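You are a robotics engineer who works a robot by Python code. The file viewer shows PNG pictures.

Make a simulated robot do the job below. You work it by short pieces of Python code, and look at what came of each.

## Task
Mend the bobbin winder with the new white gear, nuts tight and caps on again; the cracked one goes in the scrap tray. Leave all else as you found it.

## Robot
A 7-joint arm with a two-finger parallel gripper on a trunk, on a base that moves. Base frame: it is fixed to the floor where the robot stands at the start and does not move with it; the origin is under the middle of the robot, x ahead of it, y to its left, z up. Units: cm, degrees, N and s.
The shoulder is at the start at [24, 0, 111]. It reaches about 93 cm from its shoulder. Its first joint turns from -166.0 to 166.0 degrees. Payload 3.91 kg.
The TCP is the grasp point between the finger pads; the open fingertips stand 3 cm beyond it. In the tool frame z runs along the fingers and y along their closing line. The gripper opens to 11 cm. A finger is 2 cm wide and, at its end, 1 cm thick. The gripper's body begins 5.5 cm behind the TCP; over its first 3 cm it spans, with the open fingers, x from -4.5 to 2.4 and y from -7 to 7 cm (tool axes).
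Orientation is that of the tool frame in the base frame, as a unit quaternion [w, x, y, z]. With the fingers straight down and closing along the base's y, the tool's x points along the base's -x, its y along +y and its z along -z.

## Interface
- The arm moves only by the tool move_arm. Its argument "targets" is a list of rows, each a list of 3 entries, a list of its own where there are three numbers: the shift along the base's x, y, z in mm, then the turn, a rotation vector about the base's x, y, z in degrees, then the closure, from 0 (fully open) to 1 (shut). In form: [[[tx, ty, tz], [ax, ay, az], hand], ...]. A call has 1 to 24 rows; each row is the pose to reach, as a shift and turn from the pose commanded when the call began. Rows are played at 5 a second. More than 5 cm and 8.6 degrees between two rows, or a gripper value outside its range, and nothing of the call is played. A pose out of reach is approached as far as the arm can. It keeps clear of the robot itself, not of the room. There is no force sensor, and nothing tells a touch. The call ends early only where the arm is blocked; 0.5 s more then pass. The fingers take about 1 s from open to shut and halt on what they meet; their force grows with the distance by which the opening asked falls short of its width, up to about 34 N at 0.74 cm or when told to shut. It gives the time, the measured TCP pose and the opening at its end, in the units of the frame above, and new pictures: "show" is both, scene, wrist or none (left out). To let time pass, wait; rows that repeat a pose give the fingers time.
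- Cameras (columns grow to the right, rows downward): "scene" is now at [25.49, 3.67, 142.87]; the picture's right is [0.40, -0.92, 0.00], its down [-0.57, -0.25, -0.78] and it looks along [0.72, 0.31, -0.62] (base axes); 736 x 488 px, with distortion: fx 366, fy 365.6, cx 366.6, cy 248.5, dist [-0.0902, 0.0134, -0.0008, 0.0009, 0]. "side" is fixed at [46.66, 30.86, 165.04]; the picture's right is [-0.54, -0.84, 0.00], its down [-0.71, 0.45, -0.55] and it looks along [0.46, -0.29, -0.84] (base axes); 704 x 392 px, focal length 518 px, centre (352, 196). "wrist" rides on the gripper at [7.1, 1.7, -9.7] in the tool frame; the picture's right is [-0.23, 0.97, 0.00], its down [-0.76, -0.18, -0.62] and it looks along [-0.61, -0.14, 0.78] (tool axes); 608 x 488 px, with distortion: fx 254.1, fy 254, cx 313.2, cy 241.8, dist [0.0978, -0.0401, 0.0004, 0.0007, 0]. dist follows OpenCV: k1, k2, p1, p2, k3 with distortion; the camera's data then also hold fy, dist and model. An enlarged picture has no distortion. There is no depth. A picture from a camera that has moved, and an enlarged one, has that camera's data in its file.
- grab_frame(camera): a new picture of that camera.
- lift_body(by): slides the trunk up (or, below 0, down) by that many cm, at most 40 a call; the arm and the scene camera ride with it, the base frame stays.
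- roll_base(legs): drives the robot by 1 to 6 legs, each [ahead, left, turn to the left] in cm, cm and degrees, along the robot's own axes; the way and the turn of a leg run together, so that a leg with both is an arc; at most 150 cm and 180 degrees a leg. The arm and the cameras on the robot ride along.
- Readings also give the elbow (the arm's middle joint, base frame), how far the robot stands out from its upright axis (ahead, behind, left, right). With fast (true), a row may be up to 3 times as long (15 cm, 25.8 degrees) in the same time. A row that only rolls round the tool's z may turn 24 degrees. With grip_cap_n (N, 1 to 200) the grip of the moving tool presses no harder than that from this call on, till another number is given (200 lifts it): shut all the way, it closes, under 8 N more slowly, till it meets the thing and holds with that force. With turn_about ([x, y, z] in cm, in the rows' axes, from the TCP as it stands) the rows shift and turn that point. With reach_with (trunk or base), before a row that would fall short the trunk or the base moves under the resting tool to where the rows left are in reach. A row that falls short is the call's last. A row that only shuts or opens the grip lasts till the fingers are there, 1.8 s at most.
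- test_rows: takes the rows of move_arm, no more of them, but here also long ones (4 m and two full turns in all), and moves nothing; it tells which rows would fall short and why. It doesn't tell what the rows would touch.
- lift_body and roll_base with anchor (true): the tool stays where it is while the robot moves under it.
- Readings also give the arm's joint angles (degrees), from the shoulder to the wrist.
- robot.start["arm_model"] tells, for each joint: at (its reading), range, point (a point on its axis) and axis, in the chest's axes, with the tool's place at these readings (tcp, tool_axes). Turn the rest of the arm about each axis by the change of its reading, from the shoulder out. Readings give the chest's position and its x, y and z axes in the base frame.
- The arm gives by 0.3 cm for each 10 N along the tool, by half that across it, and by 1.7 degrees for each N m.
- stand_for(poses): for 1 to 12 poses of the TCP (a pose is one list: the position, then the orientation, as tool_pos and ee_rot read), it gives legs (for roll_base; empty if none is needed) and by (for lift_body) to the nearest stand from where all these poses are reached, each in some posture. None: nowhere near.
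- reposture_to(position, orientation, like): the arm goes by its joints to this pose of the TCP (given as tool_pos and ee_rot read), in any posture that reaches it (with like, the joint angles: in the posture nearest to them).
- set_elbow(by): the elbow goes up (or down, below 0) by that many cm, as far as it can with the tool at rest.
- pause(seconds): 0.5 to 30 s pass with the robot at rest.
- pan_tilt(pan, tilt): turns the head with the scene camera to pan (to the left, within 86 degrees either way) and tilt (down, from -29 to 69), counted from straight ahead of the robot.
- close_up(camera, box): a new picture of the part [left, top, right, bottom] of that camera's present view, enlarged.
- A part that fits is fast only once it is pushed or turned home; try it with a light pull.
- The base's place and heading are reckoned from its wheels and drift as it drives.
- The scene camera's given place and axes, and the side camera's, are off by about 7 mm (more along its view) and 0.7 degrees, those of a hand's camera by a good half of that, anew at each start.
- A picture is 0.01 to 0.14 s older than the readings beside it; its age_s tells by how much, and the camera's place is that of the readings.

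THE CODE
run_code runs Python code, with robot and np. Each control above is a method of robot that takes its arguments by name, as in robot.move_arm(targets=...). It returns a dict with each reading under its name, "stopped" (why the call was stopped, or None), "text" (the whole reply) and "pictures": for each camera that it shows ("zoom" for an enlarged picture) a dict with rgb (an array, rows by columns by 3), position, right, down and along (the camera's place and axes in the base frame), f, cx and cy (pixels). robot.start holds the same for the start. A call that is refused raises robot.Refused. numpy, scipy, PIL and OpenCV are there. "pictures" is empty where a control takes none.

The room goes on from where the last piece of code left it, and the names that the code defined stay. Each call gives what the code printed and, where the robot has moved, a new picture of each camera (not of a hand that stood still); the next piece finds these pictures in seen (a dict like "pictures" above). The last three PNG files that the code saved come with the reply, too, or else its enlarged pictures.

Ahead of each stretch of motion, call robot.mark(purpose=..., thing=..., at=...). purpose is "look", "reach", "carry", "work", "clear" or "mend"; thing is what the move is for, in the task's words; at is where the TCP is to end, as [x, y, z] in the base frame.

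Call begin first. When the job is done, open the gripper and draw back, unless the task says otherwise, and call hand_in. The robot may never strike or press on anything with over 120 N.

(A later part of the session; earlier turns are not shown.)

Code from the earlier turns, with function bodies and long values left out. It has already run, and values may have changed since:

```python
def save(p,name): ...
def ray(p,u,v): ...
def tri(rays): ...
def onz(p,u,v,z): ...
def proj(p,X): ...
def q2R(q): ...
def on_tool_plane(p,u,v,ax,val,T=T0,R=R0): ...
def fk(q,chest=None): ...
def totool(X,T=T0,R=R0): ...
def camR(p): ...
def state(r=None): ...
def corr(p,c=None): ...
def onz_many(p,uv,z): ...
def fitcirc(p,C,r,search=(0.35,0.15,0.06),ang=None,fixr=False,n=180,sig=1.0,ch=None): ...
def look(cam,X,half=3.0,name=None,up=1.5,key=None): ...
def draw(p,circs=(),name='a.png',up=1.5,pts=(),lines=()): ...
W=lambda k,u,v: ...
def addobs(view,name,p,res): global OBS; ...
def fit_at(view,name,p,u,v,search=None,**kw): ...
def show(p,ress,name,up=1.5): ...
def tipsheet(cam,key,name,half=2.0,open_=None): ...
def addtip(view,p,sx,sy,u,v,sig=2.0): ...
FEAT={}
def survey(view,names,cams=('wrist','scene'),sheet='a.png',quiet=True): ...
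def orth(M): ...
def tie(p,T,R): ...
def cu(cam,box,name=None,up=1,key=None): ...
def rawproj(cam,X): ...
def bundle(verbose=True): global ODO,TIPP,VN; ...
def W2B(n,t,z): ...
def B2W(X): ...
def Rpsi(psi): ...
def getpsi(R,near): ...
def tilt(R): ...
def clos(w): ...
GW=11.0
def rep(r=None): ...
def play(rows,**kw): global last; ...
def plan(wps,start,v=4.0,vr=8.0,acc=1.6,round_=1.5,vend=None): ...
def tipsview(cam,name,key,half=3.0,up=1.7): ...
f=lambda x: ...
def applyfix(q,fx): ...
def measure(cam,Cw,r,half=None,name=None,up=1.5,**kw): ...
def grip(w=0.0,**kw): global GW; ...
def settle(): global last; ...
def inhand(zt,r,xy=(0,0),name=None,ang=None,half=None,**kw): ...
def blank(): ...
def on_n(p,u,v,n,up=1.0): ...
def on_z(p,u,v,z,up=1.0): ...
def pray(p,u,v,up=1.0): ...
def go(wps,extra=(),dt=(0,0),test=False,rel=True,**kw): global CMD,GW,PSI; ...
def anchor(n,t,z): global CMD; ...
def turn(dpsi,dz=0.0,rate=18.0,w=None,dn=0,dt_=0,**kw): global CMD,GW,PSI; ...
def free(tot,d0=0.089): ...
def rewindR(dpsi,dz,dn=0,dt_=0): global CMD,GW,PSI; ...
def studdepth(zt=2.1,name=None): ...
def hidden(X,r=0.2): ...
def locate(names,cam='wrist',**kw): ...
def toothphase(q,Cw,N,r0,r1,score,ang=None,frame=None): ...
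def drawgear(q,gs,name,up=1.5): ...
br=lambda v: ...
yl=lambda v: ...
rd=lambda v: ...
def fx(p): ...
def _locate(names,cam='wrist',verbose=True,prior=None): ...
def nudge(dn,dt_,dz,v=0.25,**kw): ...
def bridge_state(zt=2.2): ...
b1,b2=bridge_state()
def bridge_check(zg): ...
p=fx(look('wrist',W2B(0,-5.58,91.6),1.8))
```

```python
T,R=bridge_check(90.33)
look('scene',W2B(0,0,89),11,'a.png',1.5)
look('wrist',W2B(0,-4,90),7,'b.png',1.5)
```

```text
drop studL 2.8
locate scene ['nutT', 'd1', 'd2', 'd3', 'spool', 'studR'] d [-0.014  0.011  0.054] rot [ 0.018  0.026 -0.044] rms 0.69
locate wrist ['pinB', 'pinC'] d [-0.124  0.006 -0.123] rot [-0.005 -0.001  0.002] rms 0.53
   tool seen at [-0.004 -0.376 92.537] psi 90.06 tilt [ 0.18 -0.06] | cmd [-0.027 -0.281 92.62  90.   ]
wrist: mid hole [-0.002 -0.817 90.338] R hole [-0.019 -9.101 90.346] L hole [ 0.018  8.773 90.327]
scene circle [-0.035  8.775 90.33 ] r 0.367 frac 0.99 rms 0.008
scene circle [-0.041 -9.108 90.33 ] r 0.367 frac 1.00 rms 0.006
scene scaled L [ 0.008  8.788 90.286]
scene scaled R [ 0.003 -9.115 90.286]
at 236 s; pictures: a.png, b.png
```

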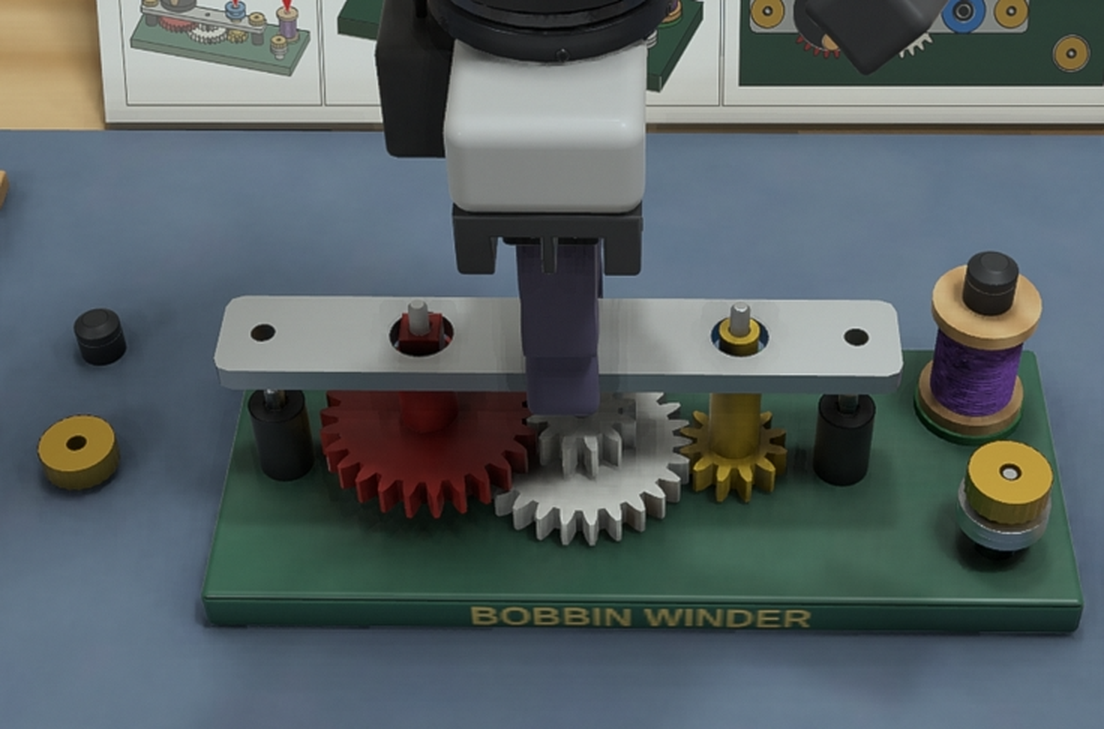

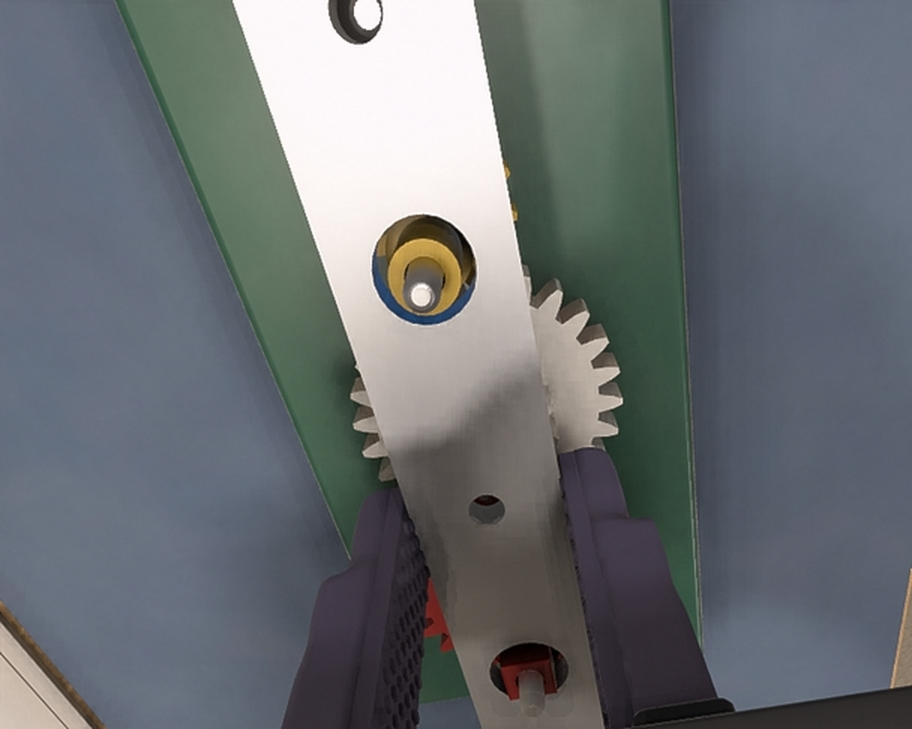

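```python
nudge(-0.01,0.02,-1.3,v=0.28)
```

```text
5 rows; t=237.3 W [ 0.137 -0.252 91.33 ] psi 90.14 tilt [0.25 0.05] w 3.11 j [-63.8, 108.3, 82.1, 117.2, 70.3, 88.4, 36.2] trunk -51.5
at 237 s; pictures: scene, wrist, side
```

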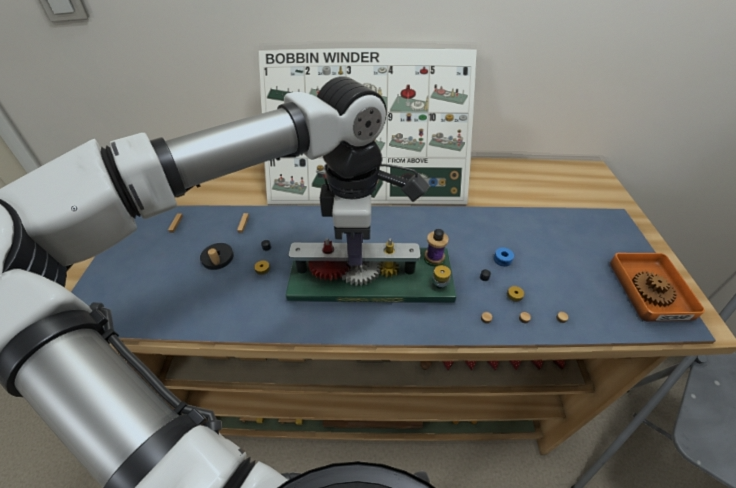

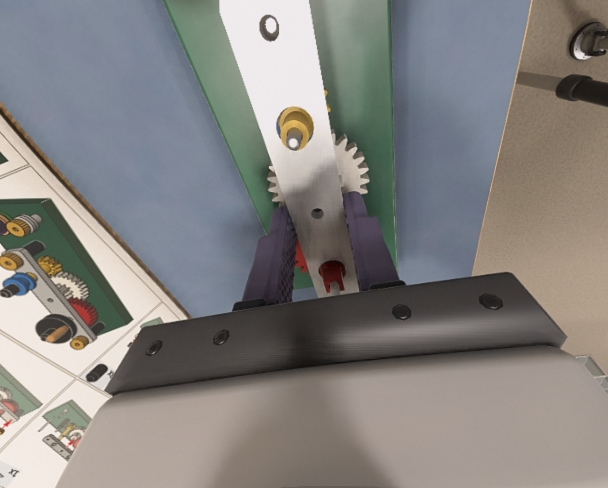

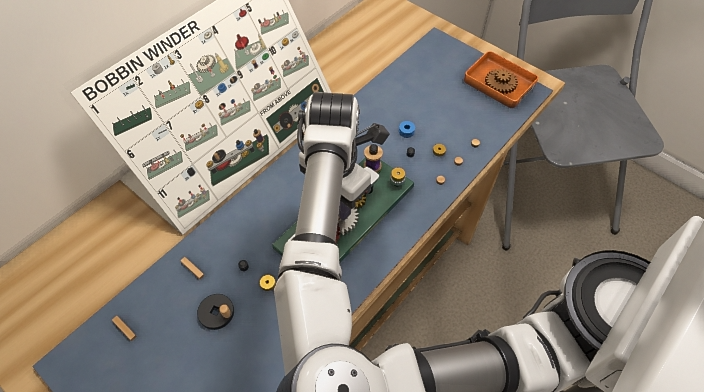

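```python
T,R=locate(['pinB','pinC'])
print('wrist: mid hole',B2W(T+R@b1),'R hole',B2W(T+R@b2))
inhand(2.2,0.369,xy=(b1[0],b1[1]),search=(0.3,0.1,0.05))
look('scene',W2B(0,0,88.5),11,'a.png',1.5)
look('wrist',W2B(0,-4,89),7,'b.png',1.5)
```

```text
locate wrist ['pinB'] d [-0.069 -0.022 -0.012] rot [ 0.    -0.    -0.002] rms 0.53
   tool seen at [ 0.069 -0.274 91.318] psi 90.11 tilt [0.22 0.  ] | cmd [-0.037 -0.261 91.32  90.   ]
wrist: mid hole [ 0.073 -0.712 89.118] R hole [ 0.064 -8.997 89.118]
in hand [0.438 0.008 2.2  ] r 0.377 frac 1.00 rms 0.004
at 237 s; pictures: a.png, b.png
```

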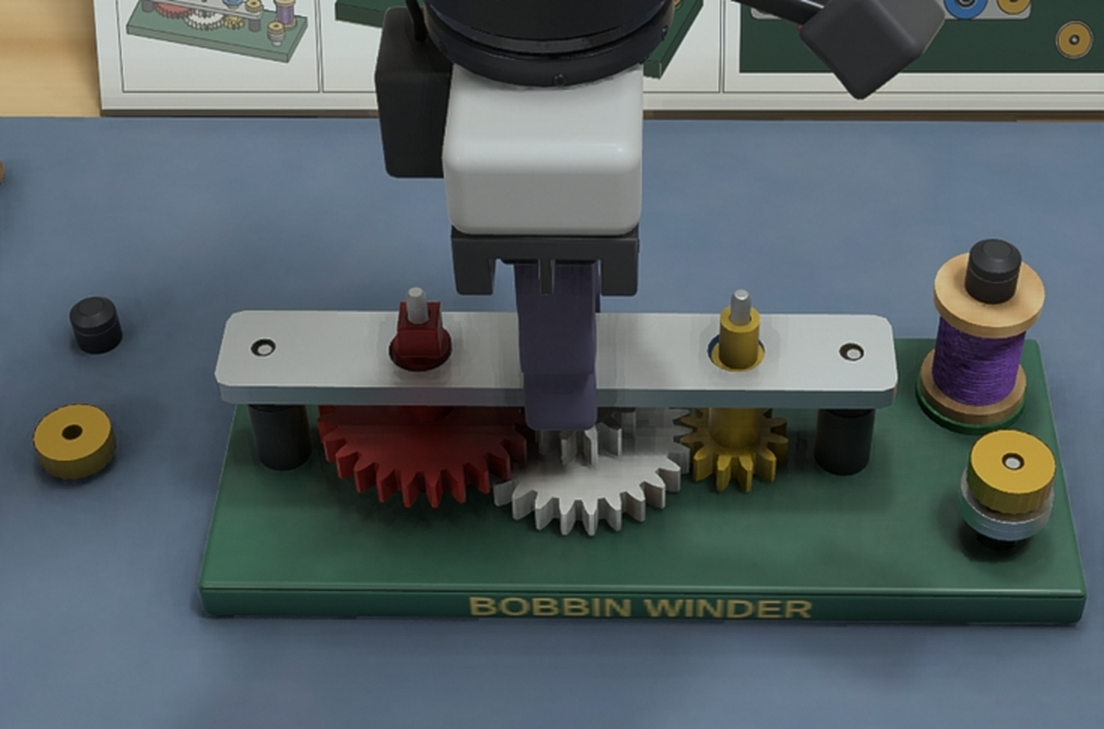

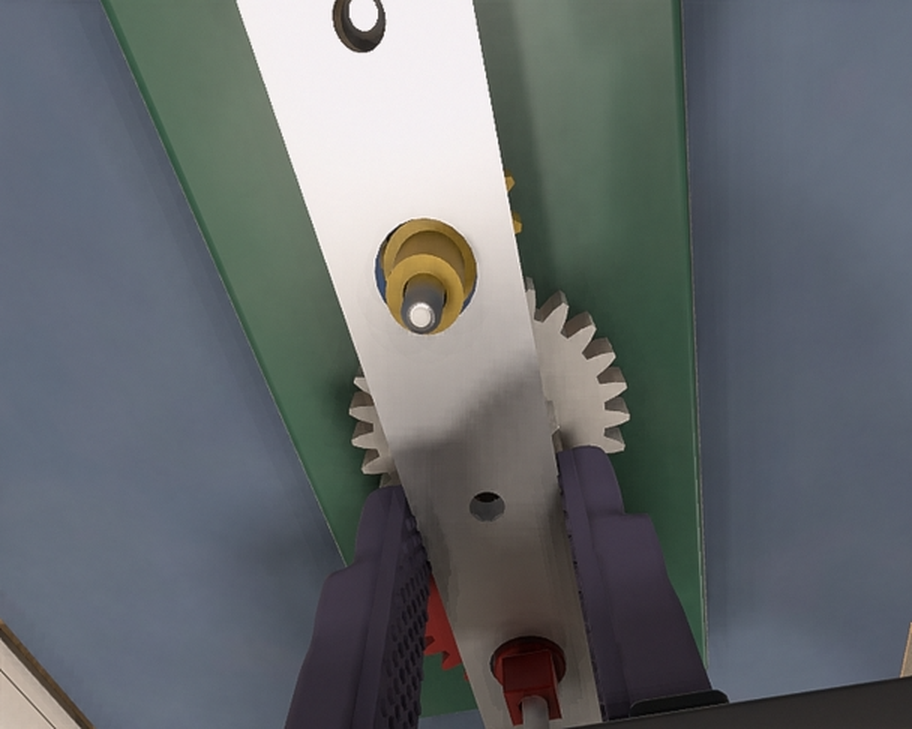

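```python
nudge(-0.04,-0.03,-1.24,v=0.25)
```

```text
6 rows; t=238.6 W [-0.066 -0.306 91.18 ] psi 90.14 tilt [0.41 0.02] w 3.11 j [-63.7, 108.0, 82.5, 117.4, 70.9, 87.9, 36.0] trunk -51.5
at 239 s; pictures: scene, wrist, side
```

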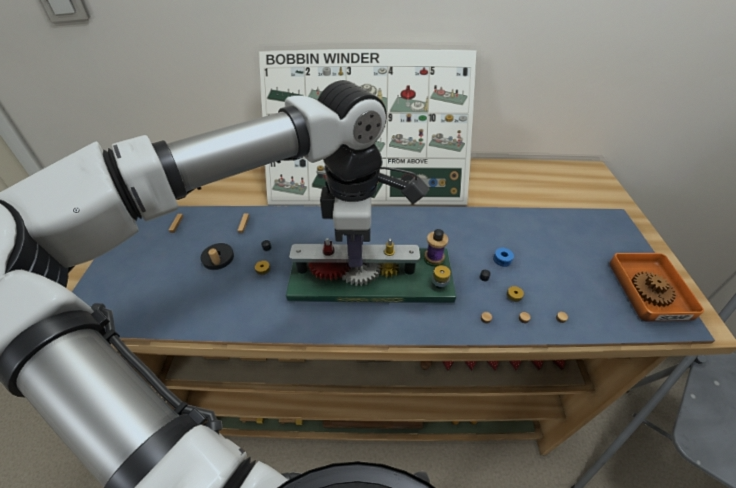

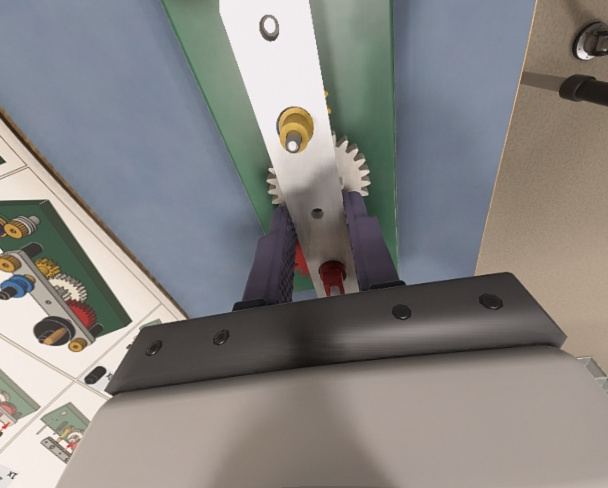

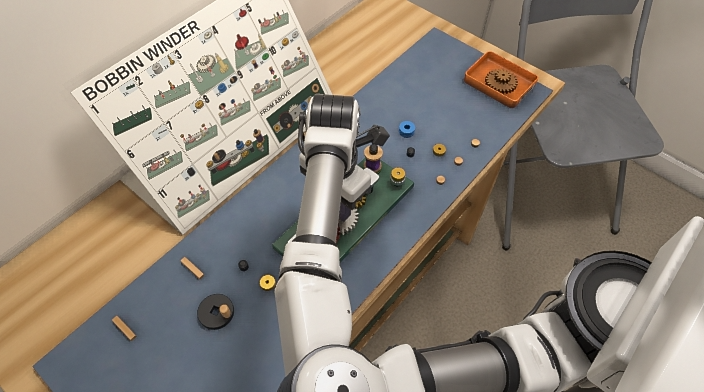

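```python
T,R=locate(['pinB','pinC'])
print('wrist: mid hole',B2W(T+R@b1),'R hole',B2W(T+R@b2))
inhand(2.2,0.369,xy=(b1[0],b1[1]),search=(0.3,0.1,0.05))
look('scene',W2B(0,0,88),11,'a.png',1.5)
look('wrist',W2B(0,-4,88),7,'b.png',1.5)
```

```text
locate wrist ['pinB'] d [ 0.087 -0.03   0.01 ] rot [-0.     0.     0.002] rms 0.48
   tool seen at [ 0.02  -0.335 91.19 ] psi 90.08 tilt [ 0.41 -0.  ] | cmd [-0.077 -0.291 90.08  90.   ]
wrist: mid hole [ 0.032 -0.774 88.99 ] R hole [ 0.018 -9.059 88.991]
in hand [0.438 0.007 2.2  ] r 0.377 frac 0.99 rms 0.004
at 239 s; pictures: a.png, b.png
```

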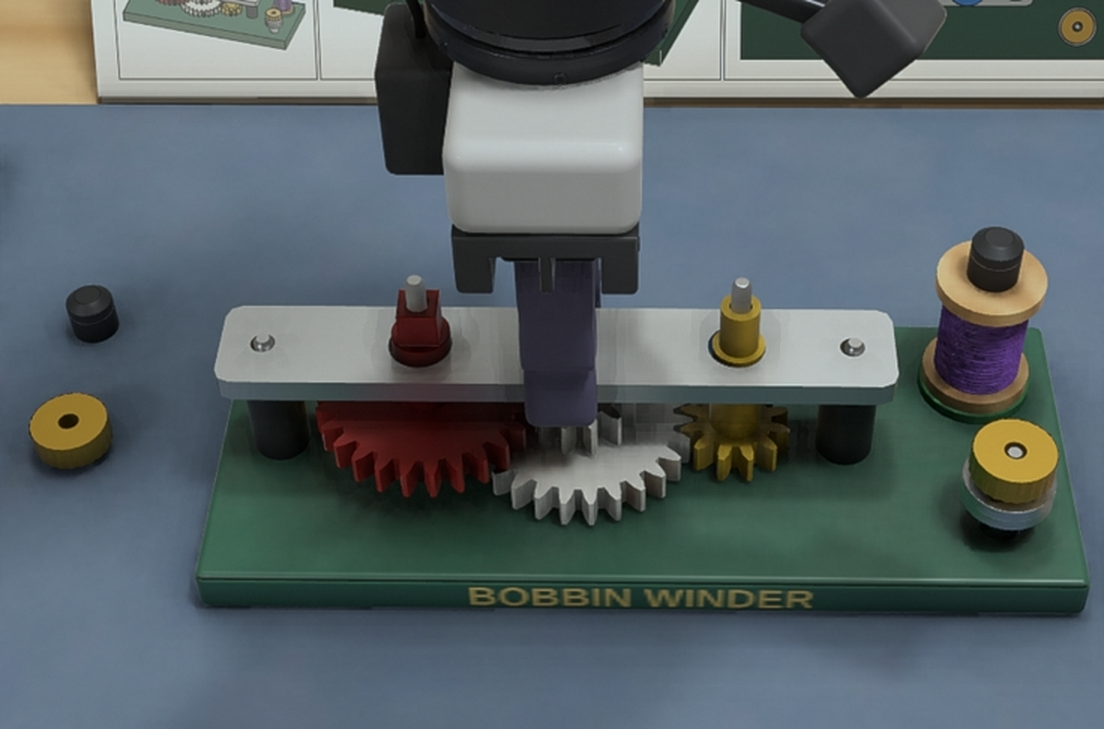

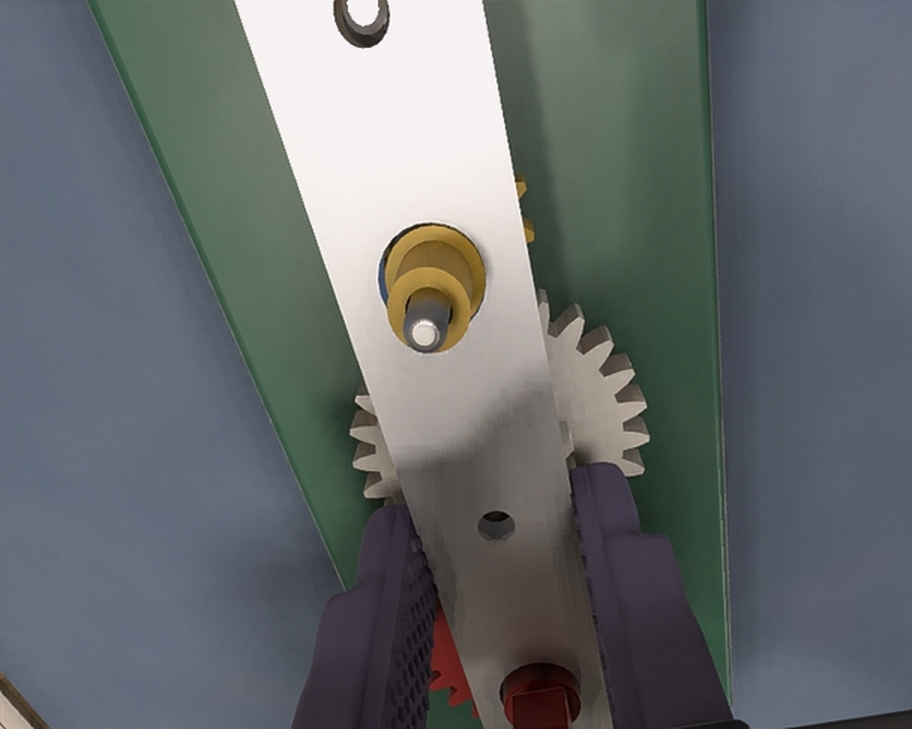

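```python
T,R=state()
look('wrist',T+R@b1,1.2,'a.png',1.5)
look('wrist',T+R@np.array([5.2,0,2.2]),2.0,'b.png',1.5)
locate(['nutT','d1','d2','d3','spool','pinB','pinC'],'scene')
ms={}
for nm,t_,r_ in [('L',8.815,0.375),('R',-9.088,0.375)]: ms[nm]=measure('scene',(0,t_,88.85),r_,search=(0.3,0.1,0.05),half=1.5)
o=ms['L']['q']['position']; k=17.903/np.linalg.norm(ms['L']['C']-ms['R']['C'])
for nm in ms: print('scene scaled',nm,B2W(o+(ms[nm]['C']-o)*k))
look('scene',W2B(0,0,88),5.5,'c.png',1.5)
```

```text
locate scene ['nutT', 'd1', 'd2', 'd3', 'spool', 'pinB', 'pinC'] d [-0.022  0.016  0.06 ] rot [-0.001  0.03  -0.028] rms 0.40
scene circle [-0.016  8.84  88.85 ] r 0.377 frac 0.89 rms 0.009
scene circle [-0.016 -9.042 88.85 ] r 0.379 frac 0.93 rms 0.011
scene scaled L [ 0.032  8.854 88.8  ]
scene scaled R [ 0.033 -9.049 88.8  ]
at 239 s; pictures: a.png, b.png, c.png
```

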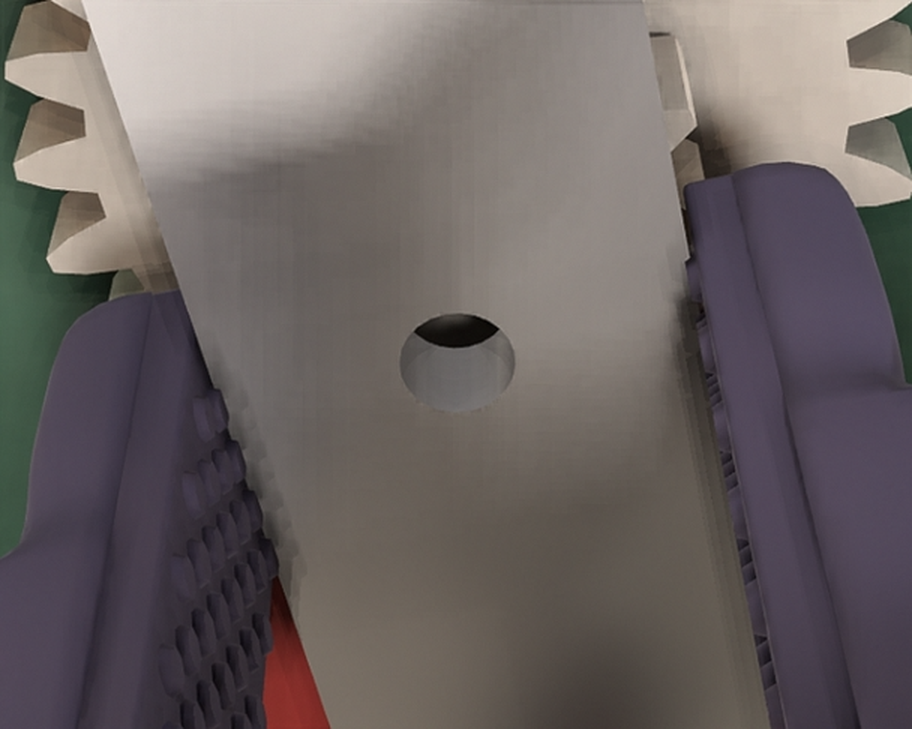

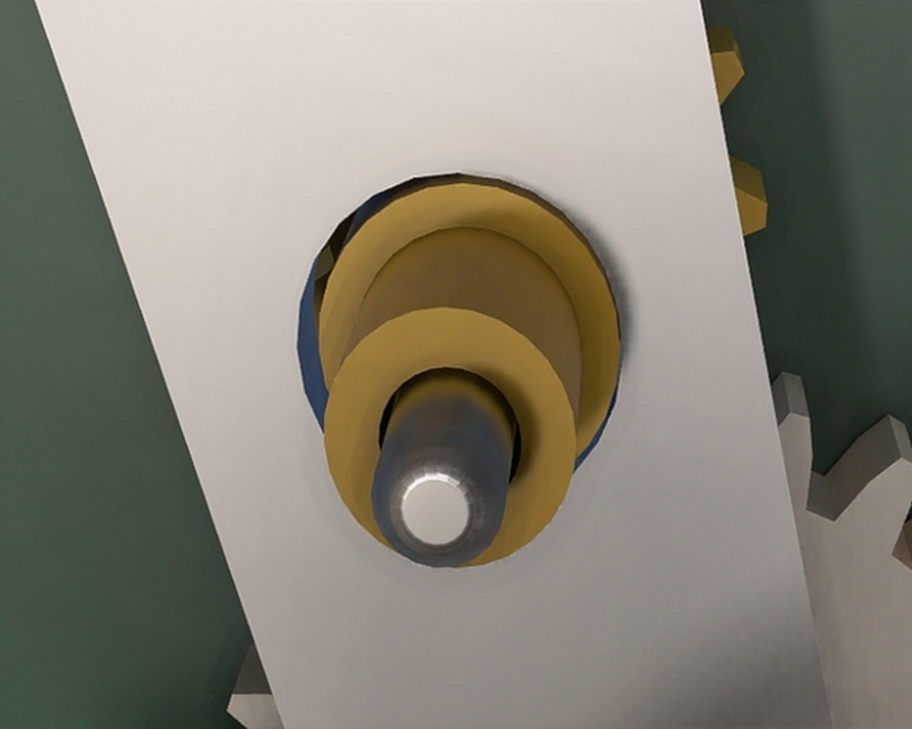

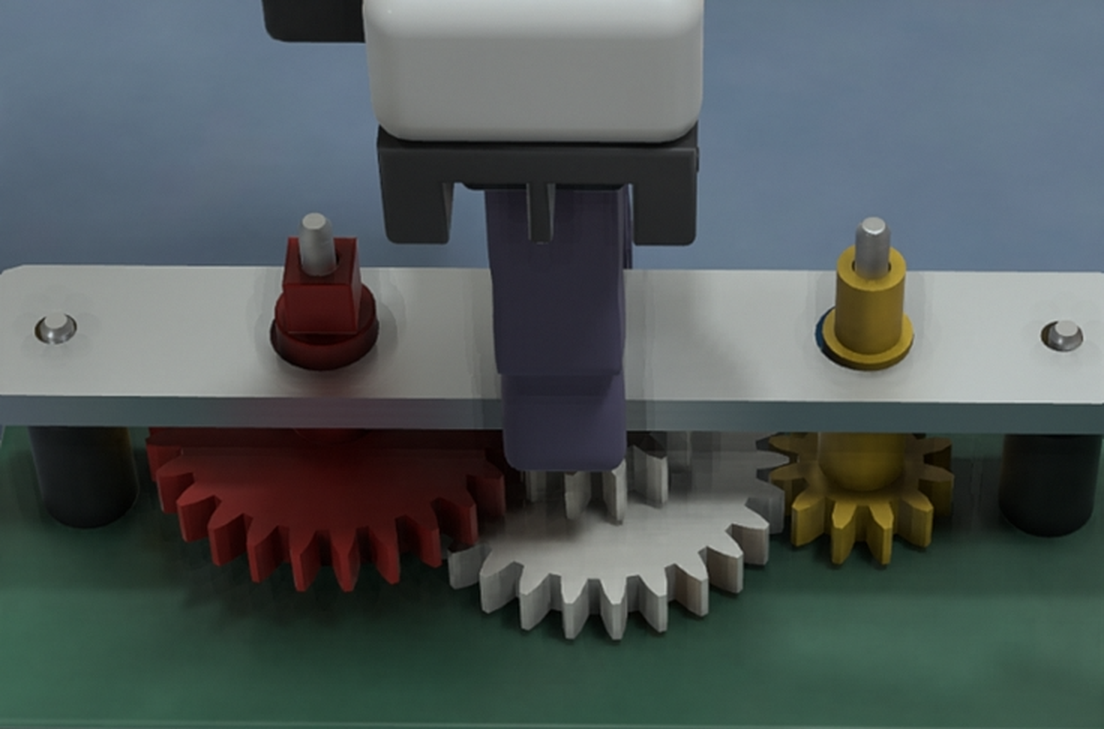

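```python
robot.mark(purpose='mend',thing='bridge',at=[float(x) for x in W2B(-0.02,-0.33,91.2)])
go([(-0.11,-0.31,91.25,90,0)],v=0.4)
```

```text
4 rows; t=240.1 W [-0.079 -0.104 91.27 ] psi 90.14 tilt [0.25 0.05] w 3.11 j [-64.0, 108.2, 82.1, 117.5, 70.4, 88.2, 36.0] trunk -51.5
at 240 s; pictures: scene, wrist, side
```

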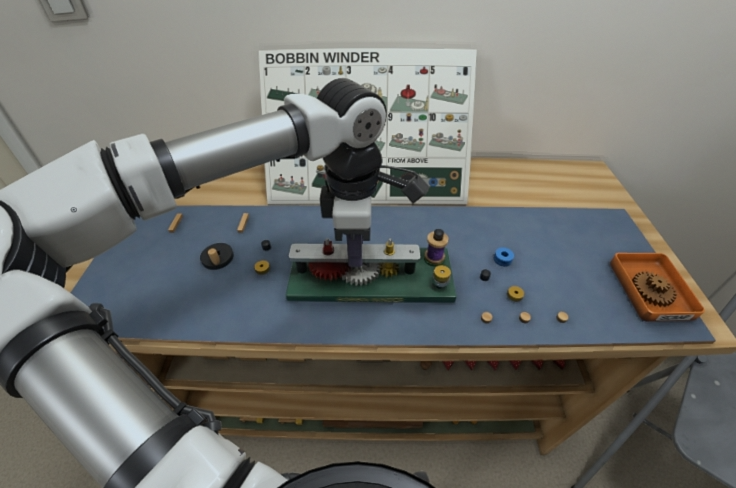

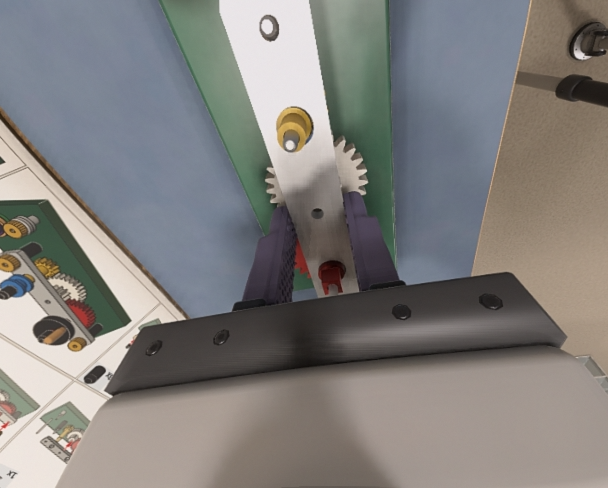

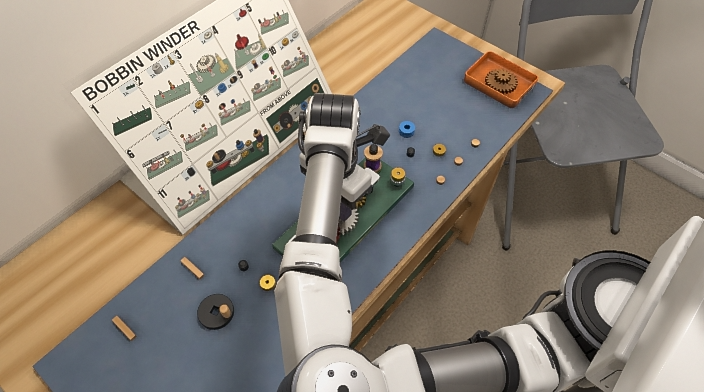

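```python
def bcheck(zg):
    T,R=locate(['pinB','pinC'])
    print('wrist: mid hole',B2W(T+R@b1),'R hole',B2W(T+R@b2))
    locate(['nutT','d1','d2','d3','spool','pinB','pinC'],'scene')
    ms={}
    for nm,t_,r_ in [('L',8.815,0.375),('R',-9.088,0.375)]: ms[nm]=measure('scene',(0,t_,zg),r_,search=(0.3,0.1,0.05),half=1.5)
    o=ms['L']['q']['position']; k=17.903/np.linalg.norm(ms['L']['C']-ms['R']['C'])
    for nm in ms: print('scene scaled',nm,B2W(o+(ms[nm]['C']-o)*k))
    return T,R
T,R=bcheck(88.9)
look('wrist',T+R@np.array([6.5,0,2.2]),3.0,'b.png',1.5)
look('scene',W2B(0,0,88),5.5,'c.png',1.5)
```

```text
locate wrist ['pinB'] d [ 0.012 -0.176 -0.045] rot [0.001 0.    0.   ] rms 0.57
   tool seen at [-0.067 -0.28  91.225] psi 90.06 tilt [0.18 0.03] | cmd [-0.11 -0.31 91.25 90.  ]
wrist: mid hole [-0.065 -0.717 89.025] R hole [-0.081 -9.002 89.021]
locate scene ['nutT', 'd1', 'd2', 'd3', 'spool', 'pinB', 'pinC'] d [-0.022  0.018  0.053] rot [ 0.001  0.022 -0.025] rms 0.37
scene circle [-0.015  8.878 88.9  ] r 0.376 frac 0.89 rms 0.009
scene circle [-0.017 -9.053 88.9  ] r 0.375 frac 0.94 rms 0.009
scene scaled L [-0.077  8.86  88.964]
scene scaled R [-0.079 -9.043 88.964]
at 240 s; pictures: b.png, c.png
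```

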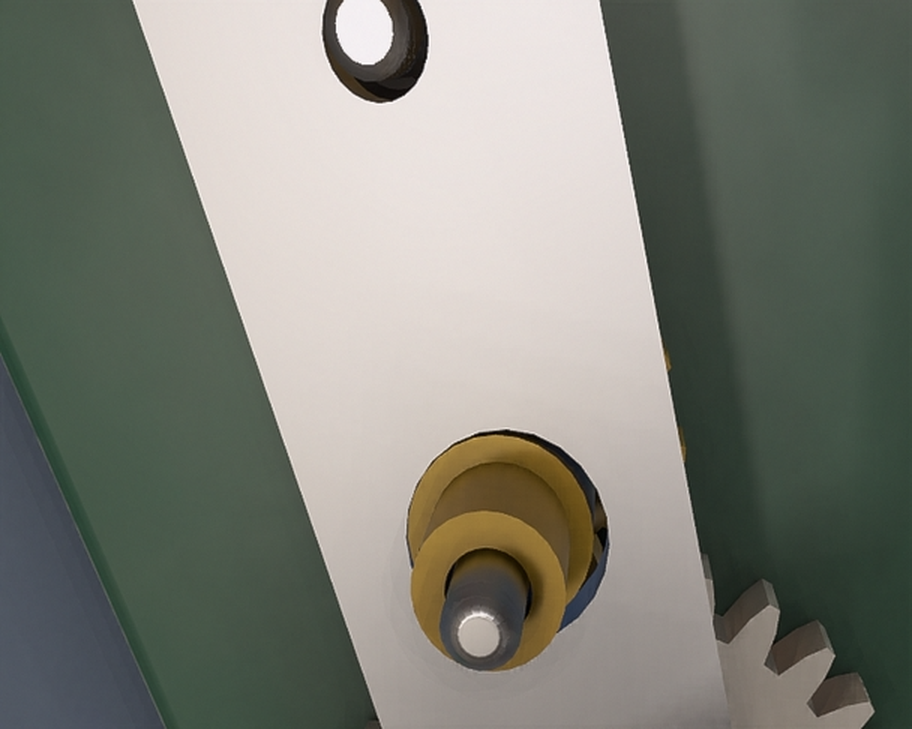

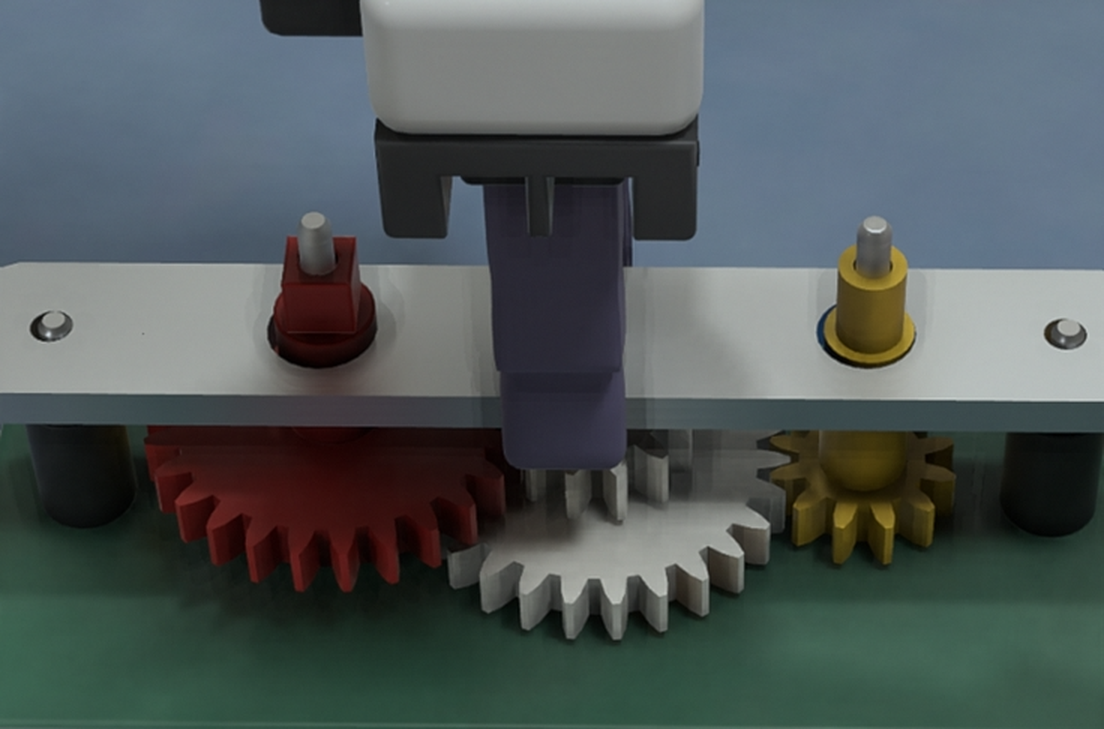

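```python
robot.mark(purpose='work',thing='bridge',at=[float(x) for x in W2B(-0.02,-0.33,90.14)])
go([(-0.085,-0.355,91.15,90,0),(-0.085,-0.355,90.75,90,0)],v=0.15)
```

```text
4 rows; t=241.2 W [-0.091 -0.319 90.54 ] psi 90.14 tilt [0.25 0.05] w 3.11 j [-63.8, 107.8, 82.8, 117.8, 71.0, 87.8, 35.8] trunk -51.5
at 241 s; pictures: scene, wrist, side
```

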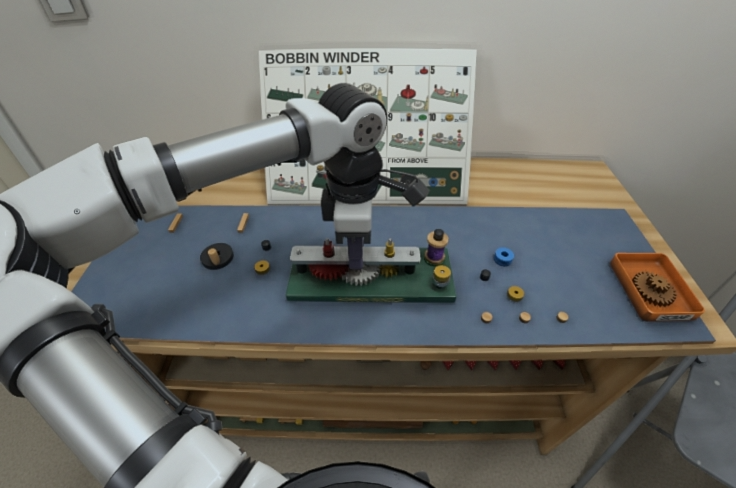

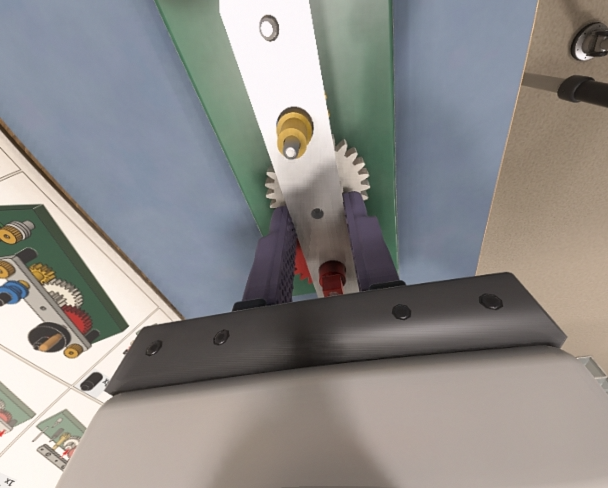

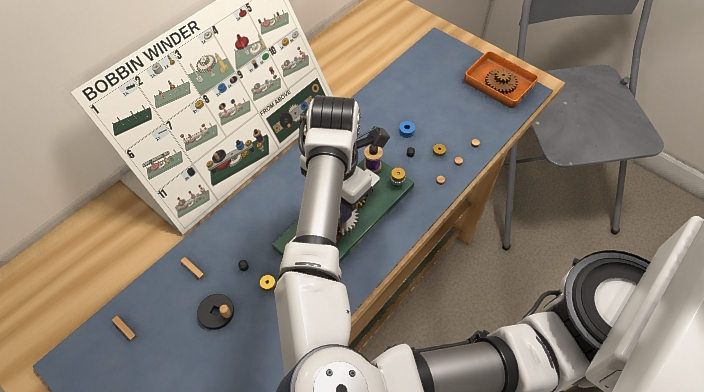

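```python
T,R=locate(['pinB','pinC'])
T,R=bcheck(T[2]-2.2-0.1)
look('wrist',T+R@np.array([6.5,0,2.2]),3.0,'b.png',1.5)
look('scene',W2B(0,0,88),5.5,'c.png',1.5)
```

```text
locate wrist ['pinB'] d [ 0.073 -0.022  0.011] rot [-0.     0.     0.002] rms 0.53
   tool seen at [-0.018 -0.342 90.551] psi 90.07 tilt [0.19 0.01] | cmd [-0.085 -0.355 90.75  90.   ]
locate wrist ['pinB'] d [ 0.073 -0.022  0.011] rot [-0.     0.     0.002] rms 0.53
   tool seen at [-0.018 -0.342 90.551] psi 90.07 tilt [0.19 0.01] | cmd [-0.085 -0.355 90.75  90.   ]
wrist: mid hole [-0.016 -0.78  88.351] R hole [-0.031 -9.064 88.35 ]
locate scene ['nutT', 'd1', 'd2', 'd3', 'spool', 'pinB', 'pinC'] d [-0.022  0.02   0.058] rot [ 0.004  0.025 -0.04 ] rms 0.35
scene circle [ 0.08   8.821 88.251] r 0.377 frac 0.81 rms 0.012
scene circle [ 0.083 -9.129 88.251] r 0.374 frac 0.77 rms 0.010
scene scaled L [-0.024  8.791 88.361]
scene scaled R [-0.021 -9.112 88.361]
at 241 s; pictures: b.png, c.png
```

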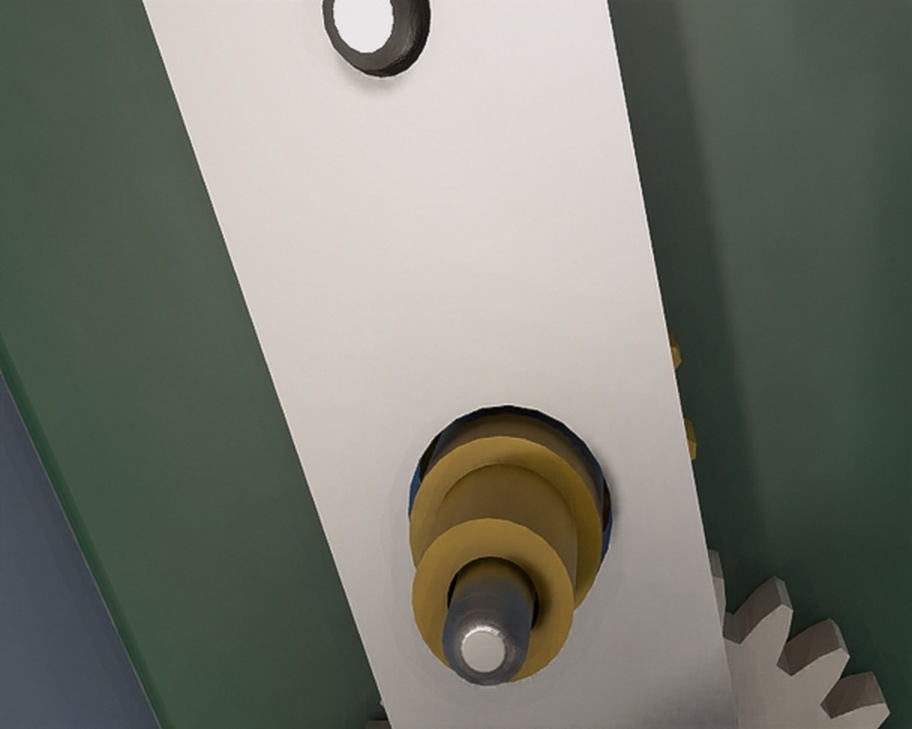

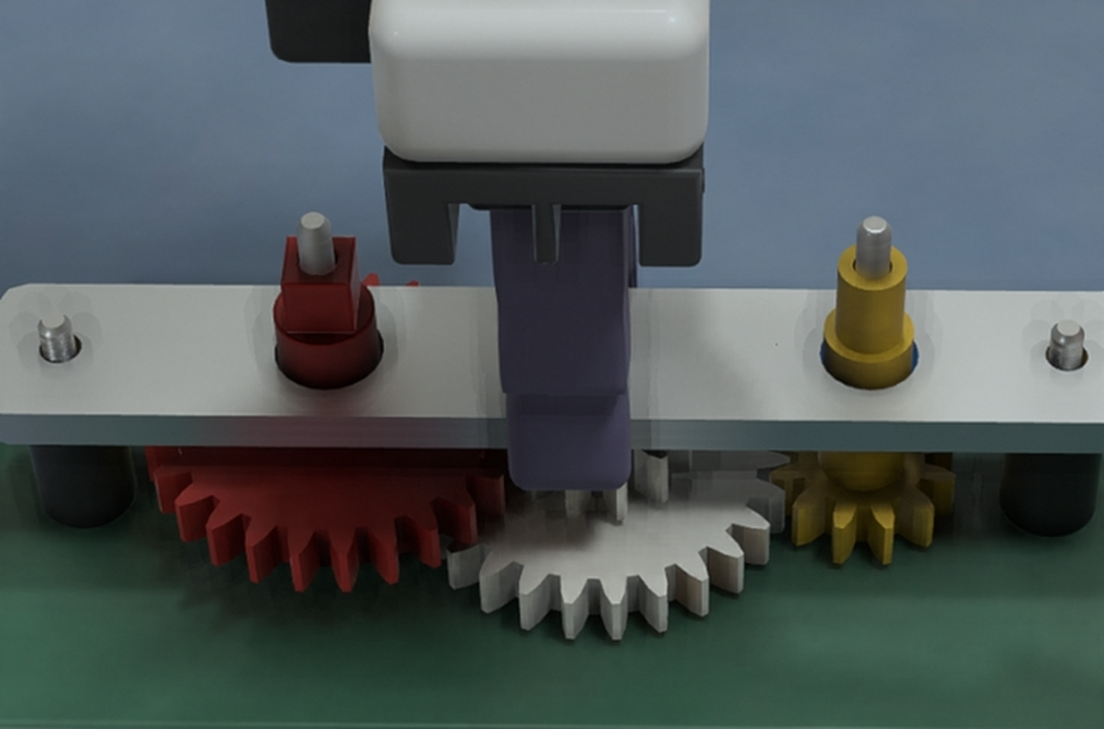

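```python
nudge(0,0.005,-0.68,v=0.2)
```

```text
4 rows; t=242.3 W [-0.103 -0.253 90.27 ] psi 90.14 tilt [0.25 0.05] w 3.11 j [-63.7, 107.6, 83.3, 118.0, 71.5, 87.4, 35.7] trunk -51.5
at 242 s; pictures: scene, wrist, side
```

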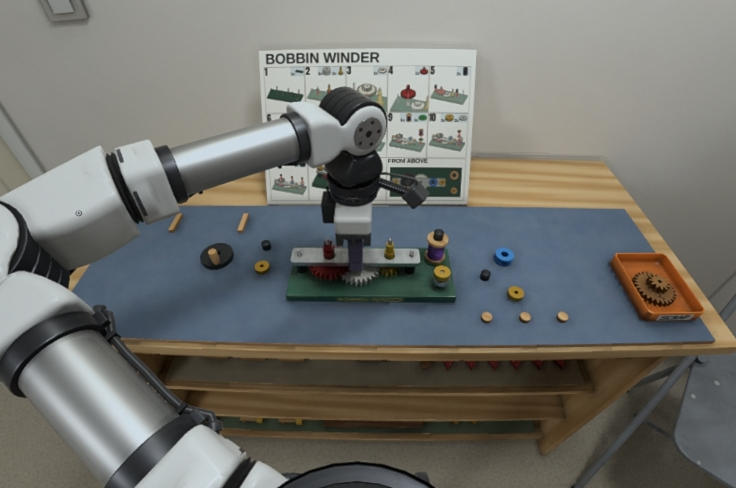

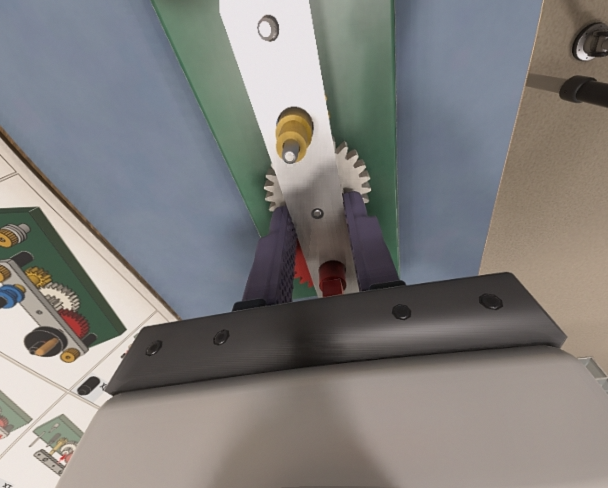

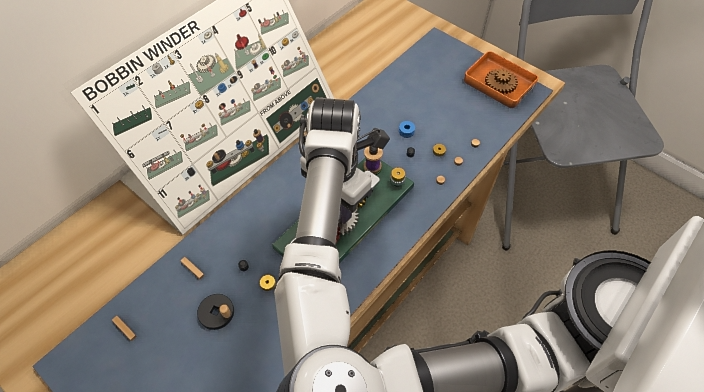

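```python
T,R=bcheck(87.94)
look('wrist',T+R@np.array([3,0,2.2]),4.5,'b.png',1.5)
look('scene',W2B(0,0,87.5),7,'c.png',1.5)
```

```text
locate wrist ['pinB'] d [ 0.064 -0.117 -0.022] rot [0.001 0.001 0.002] rms 0.52
   tool seen at [-0.039 -0.37  90.248] psi 90.10 tilt [0.23 0.01] | cmd [-0.085 -0.35  90.07  90.   ]
wrist: mid hole [-0.034 -0.808 88.048] R hole [-0.044 -9.093 88.046]
locate scene ['nutT', 'd1', 'd2', 'd3', 'spool', 'pinB', 'pinC'] d [-0.017  0.007  0.062] rot [ 0.008  0.028 -0.028] rms 0.38
scene circle [-0.017  8.794 87.94 ] r 0.379 frac 0.84 rms 0.010
scene circle [-0.016 -9.135 87.94 ] r 0.374 frac 0.78 rms 0.009
scene scaled L [-0.073  8.777 88.   ]
scene scaled R [-0.073 -9.126 88.   ]
at 242 s; pictures: b.png, c.png
```

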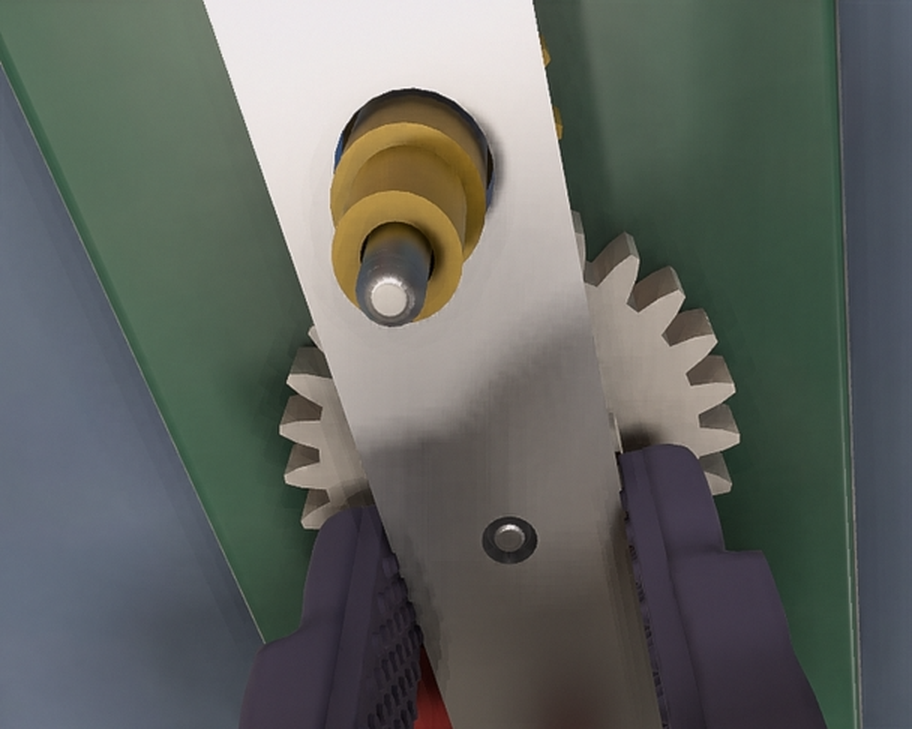

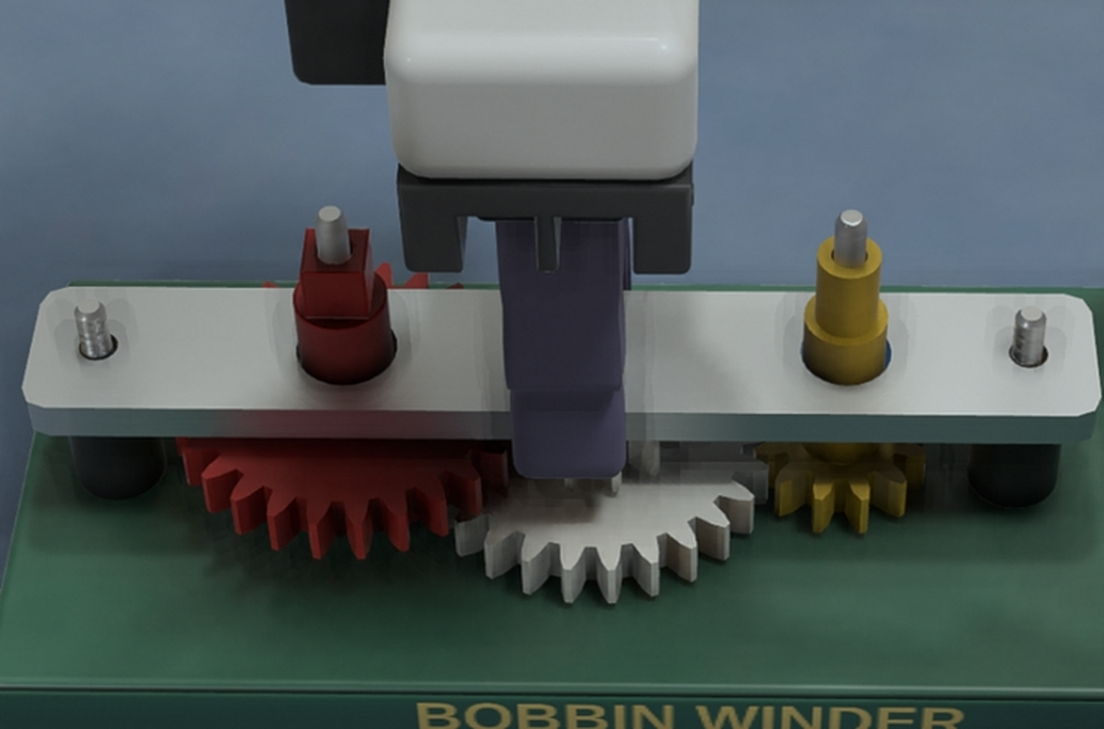

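```python
locate(['nutT','d1','d2','d3','spool','pinB','pinC'],'scene')
measure('scene',(0.99,15.99,84.0),1.224,search=(0.4,0.1,0.05),half=2.0)
GWs=GW; GW=4.2
A=go([(-0.085,-0.35,95.4,90,4.2),(0.99,15.99,95.4,195,3.4),(0.99,15.99,88.0,225,3.4)],v=2.2,round_=1.5,test=True)
GW=GWs
blank()
```

```text
locate scene ['nutT', 'd1', 'd2', 'd3', 'spool', 'pinB', 'pinC'] d [-0.017  0.007  0.062] rot [ 0.008  0.028 -0.027] rms 0.38
scene circle [ 1.018 16.024 84.   ] r 1.221 frac 0.98 rms 0.008
21
[[ -0.085  -0.35   90.886  90.      4.2  ]
 [ -0.085  -0.35   92.935  90.      4.2  ]
 [ -0.07   -0.121  95.054  91.471   4.189]
 [  0.01    1.097  95.4    99.3     4.129]
 [  0.09    2.317  95.4   107.136   4.069]
 [  0.171   3.536  95.4   114.971   4.01 ]
 [  0.251   4.755  95.4   122.807   3.95 ]
 [  0.331   5.975  95.4   130.642   3.89 ]
 [  0.411   7.194  95.4   138.478   3.831]
 [  0.492   8.413  95.4   146.313   3.771]
 [  0.572   9.633  95.4   154.149   3.711]
 [  0.652  10.852  95.4   161.984   3.652]
 [  0.732  12.071  95.4   169.82    3.592]
 [  0.812  13.291  95.4   177.655   3.532]
 [  0.893  14.51   95.4   185.491   3.472]
 [  0.966  15.628  95.238 193.326   3.418]
 [  0.99   15.99   93.88  201.162   3.4  ]
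 [  0.99   15.99   91.947 208.997   3.4  ]
 [  0.99   15.99   90.015 216.833   3.4  ]
 [  0.99   15.99   88.526 222.868   3.4  ]
 [  0.99   15.99   88.    225.      3.4  ]]
every row is in reach
at 242 s; pictures: scene, wrist, side, z.png
```

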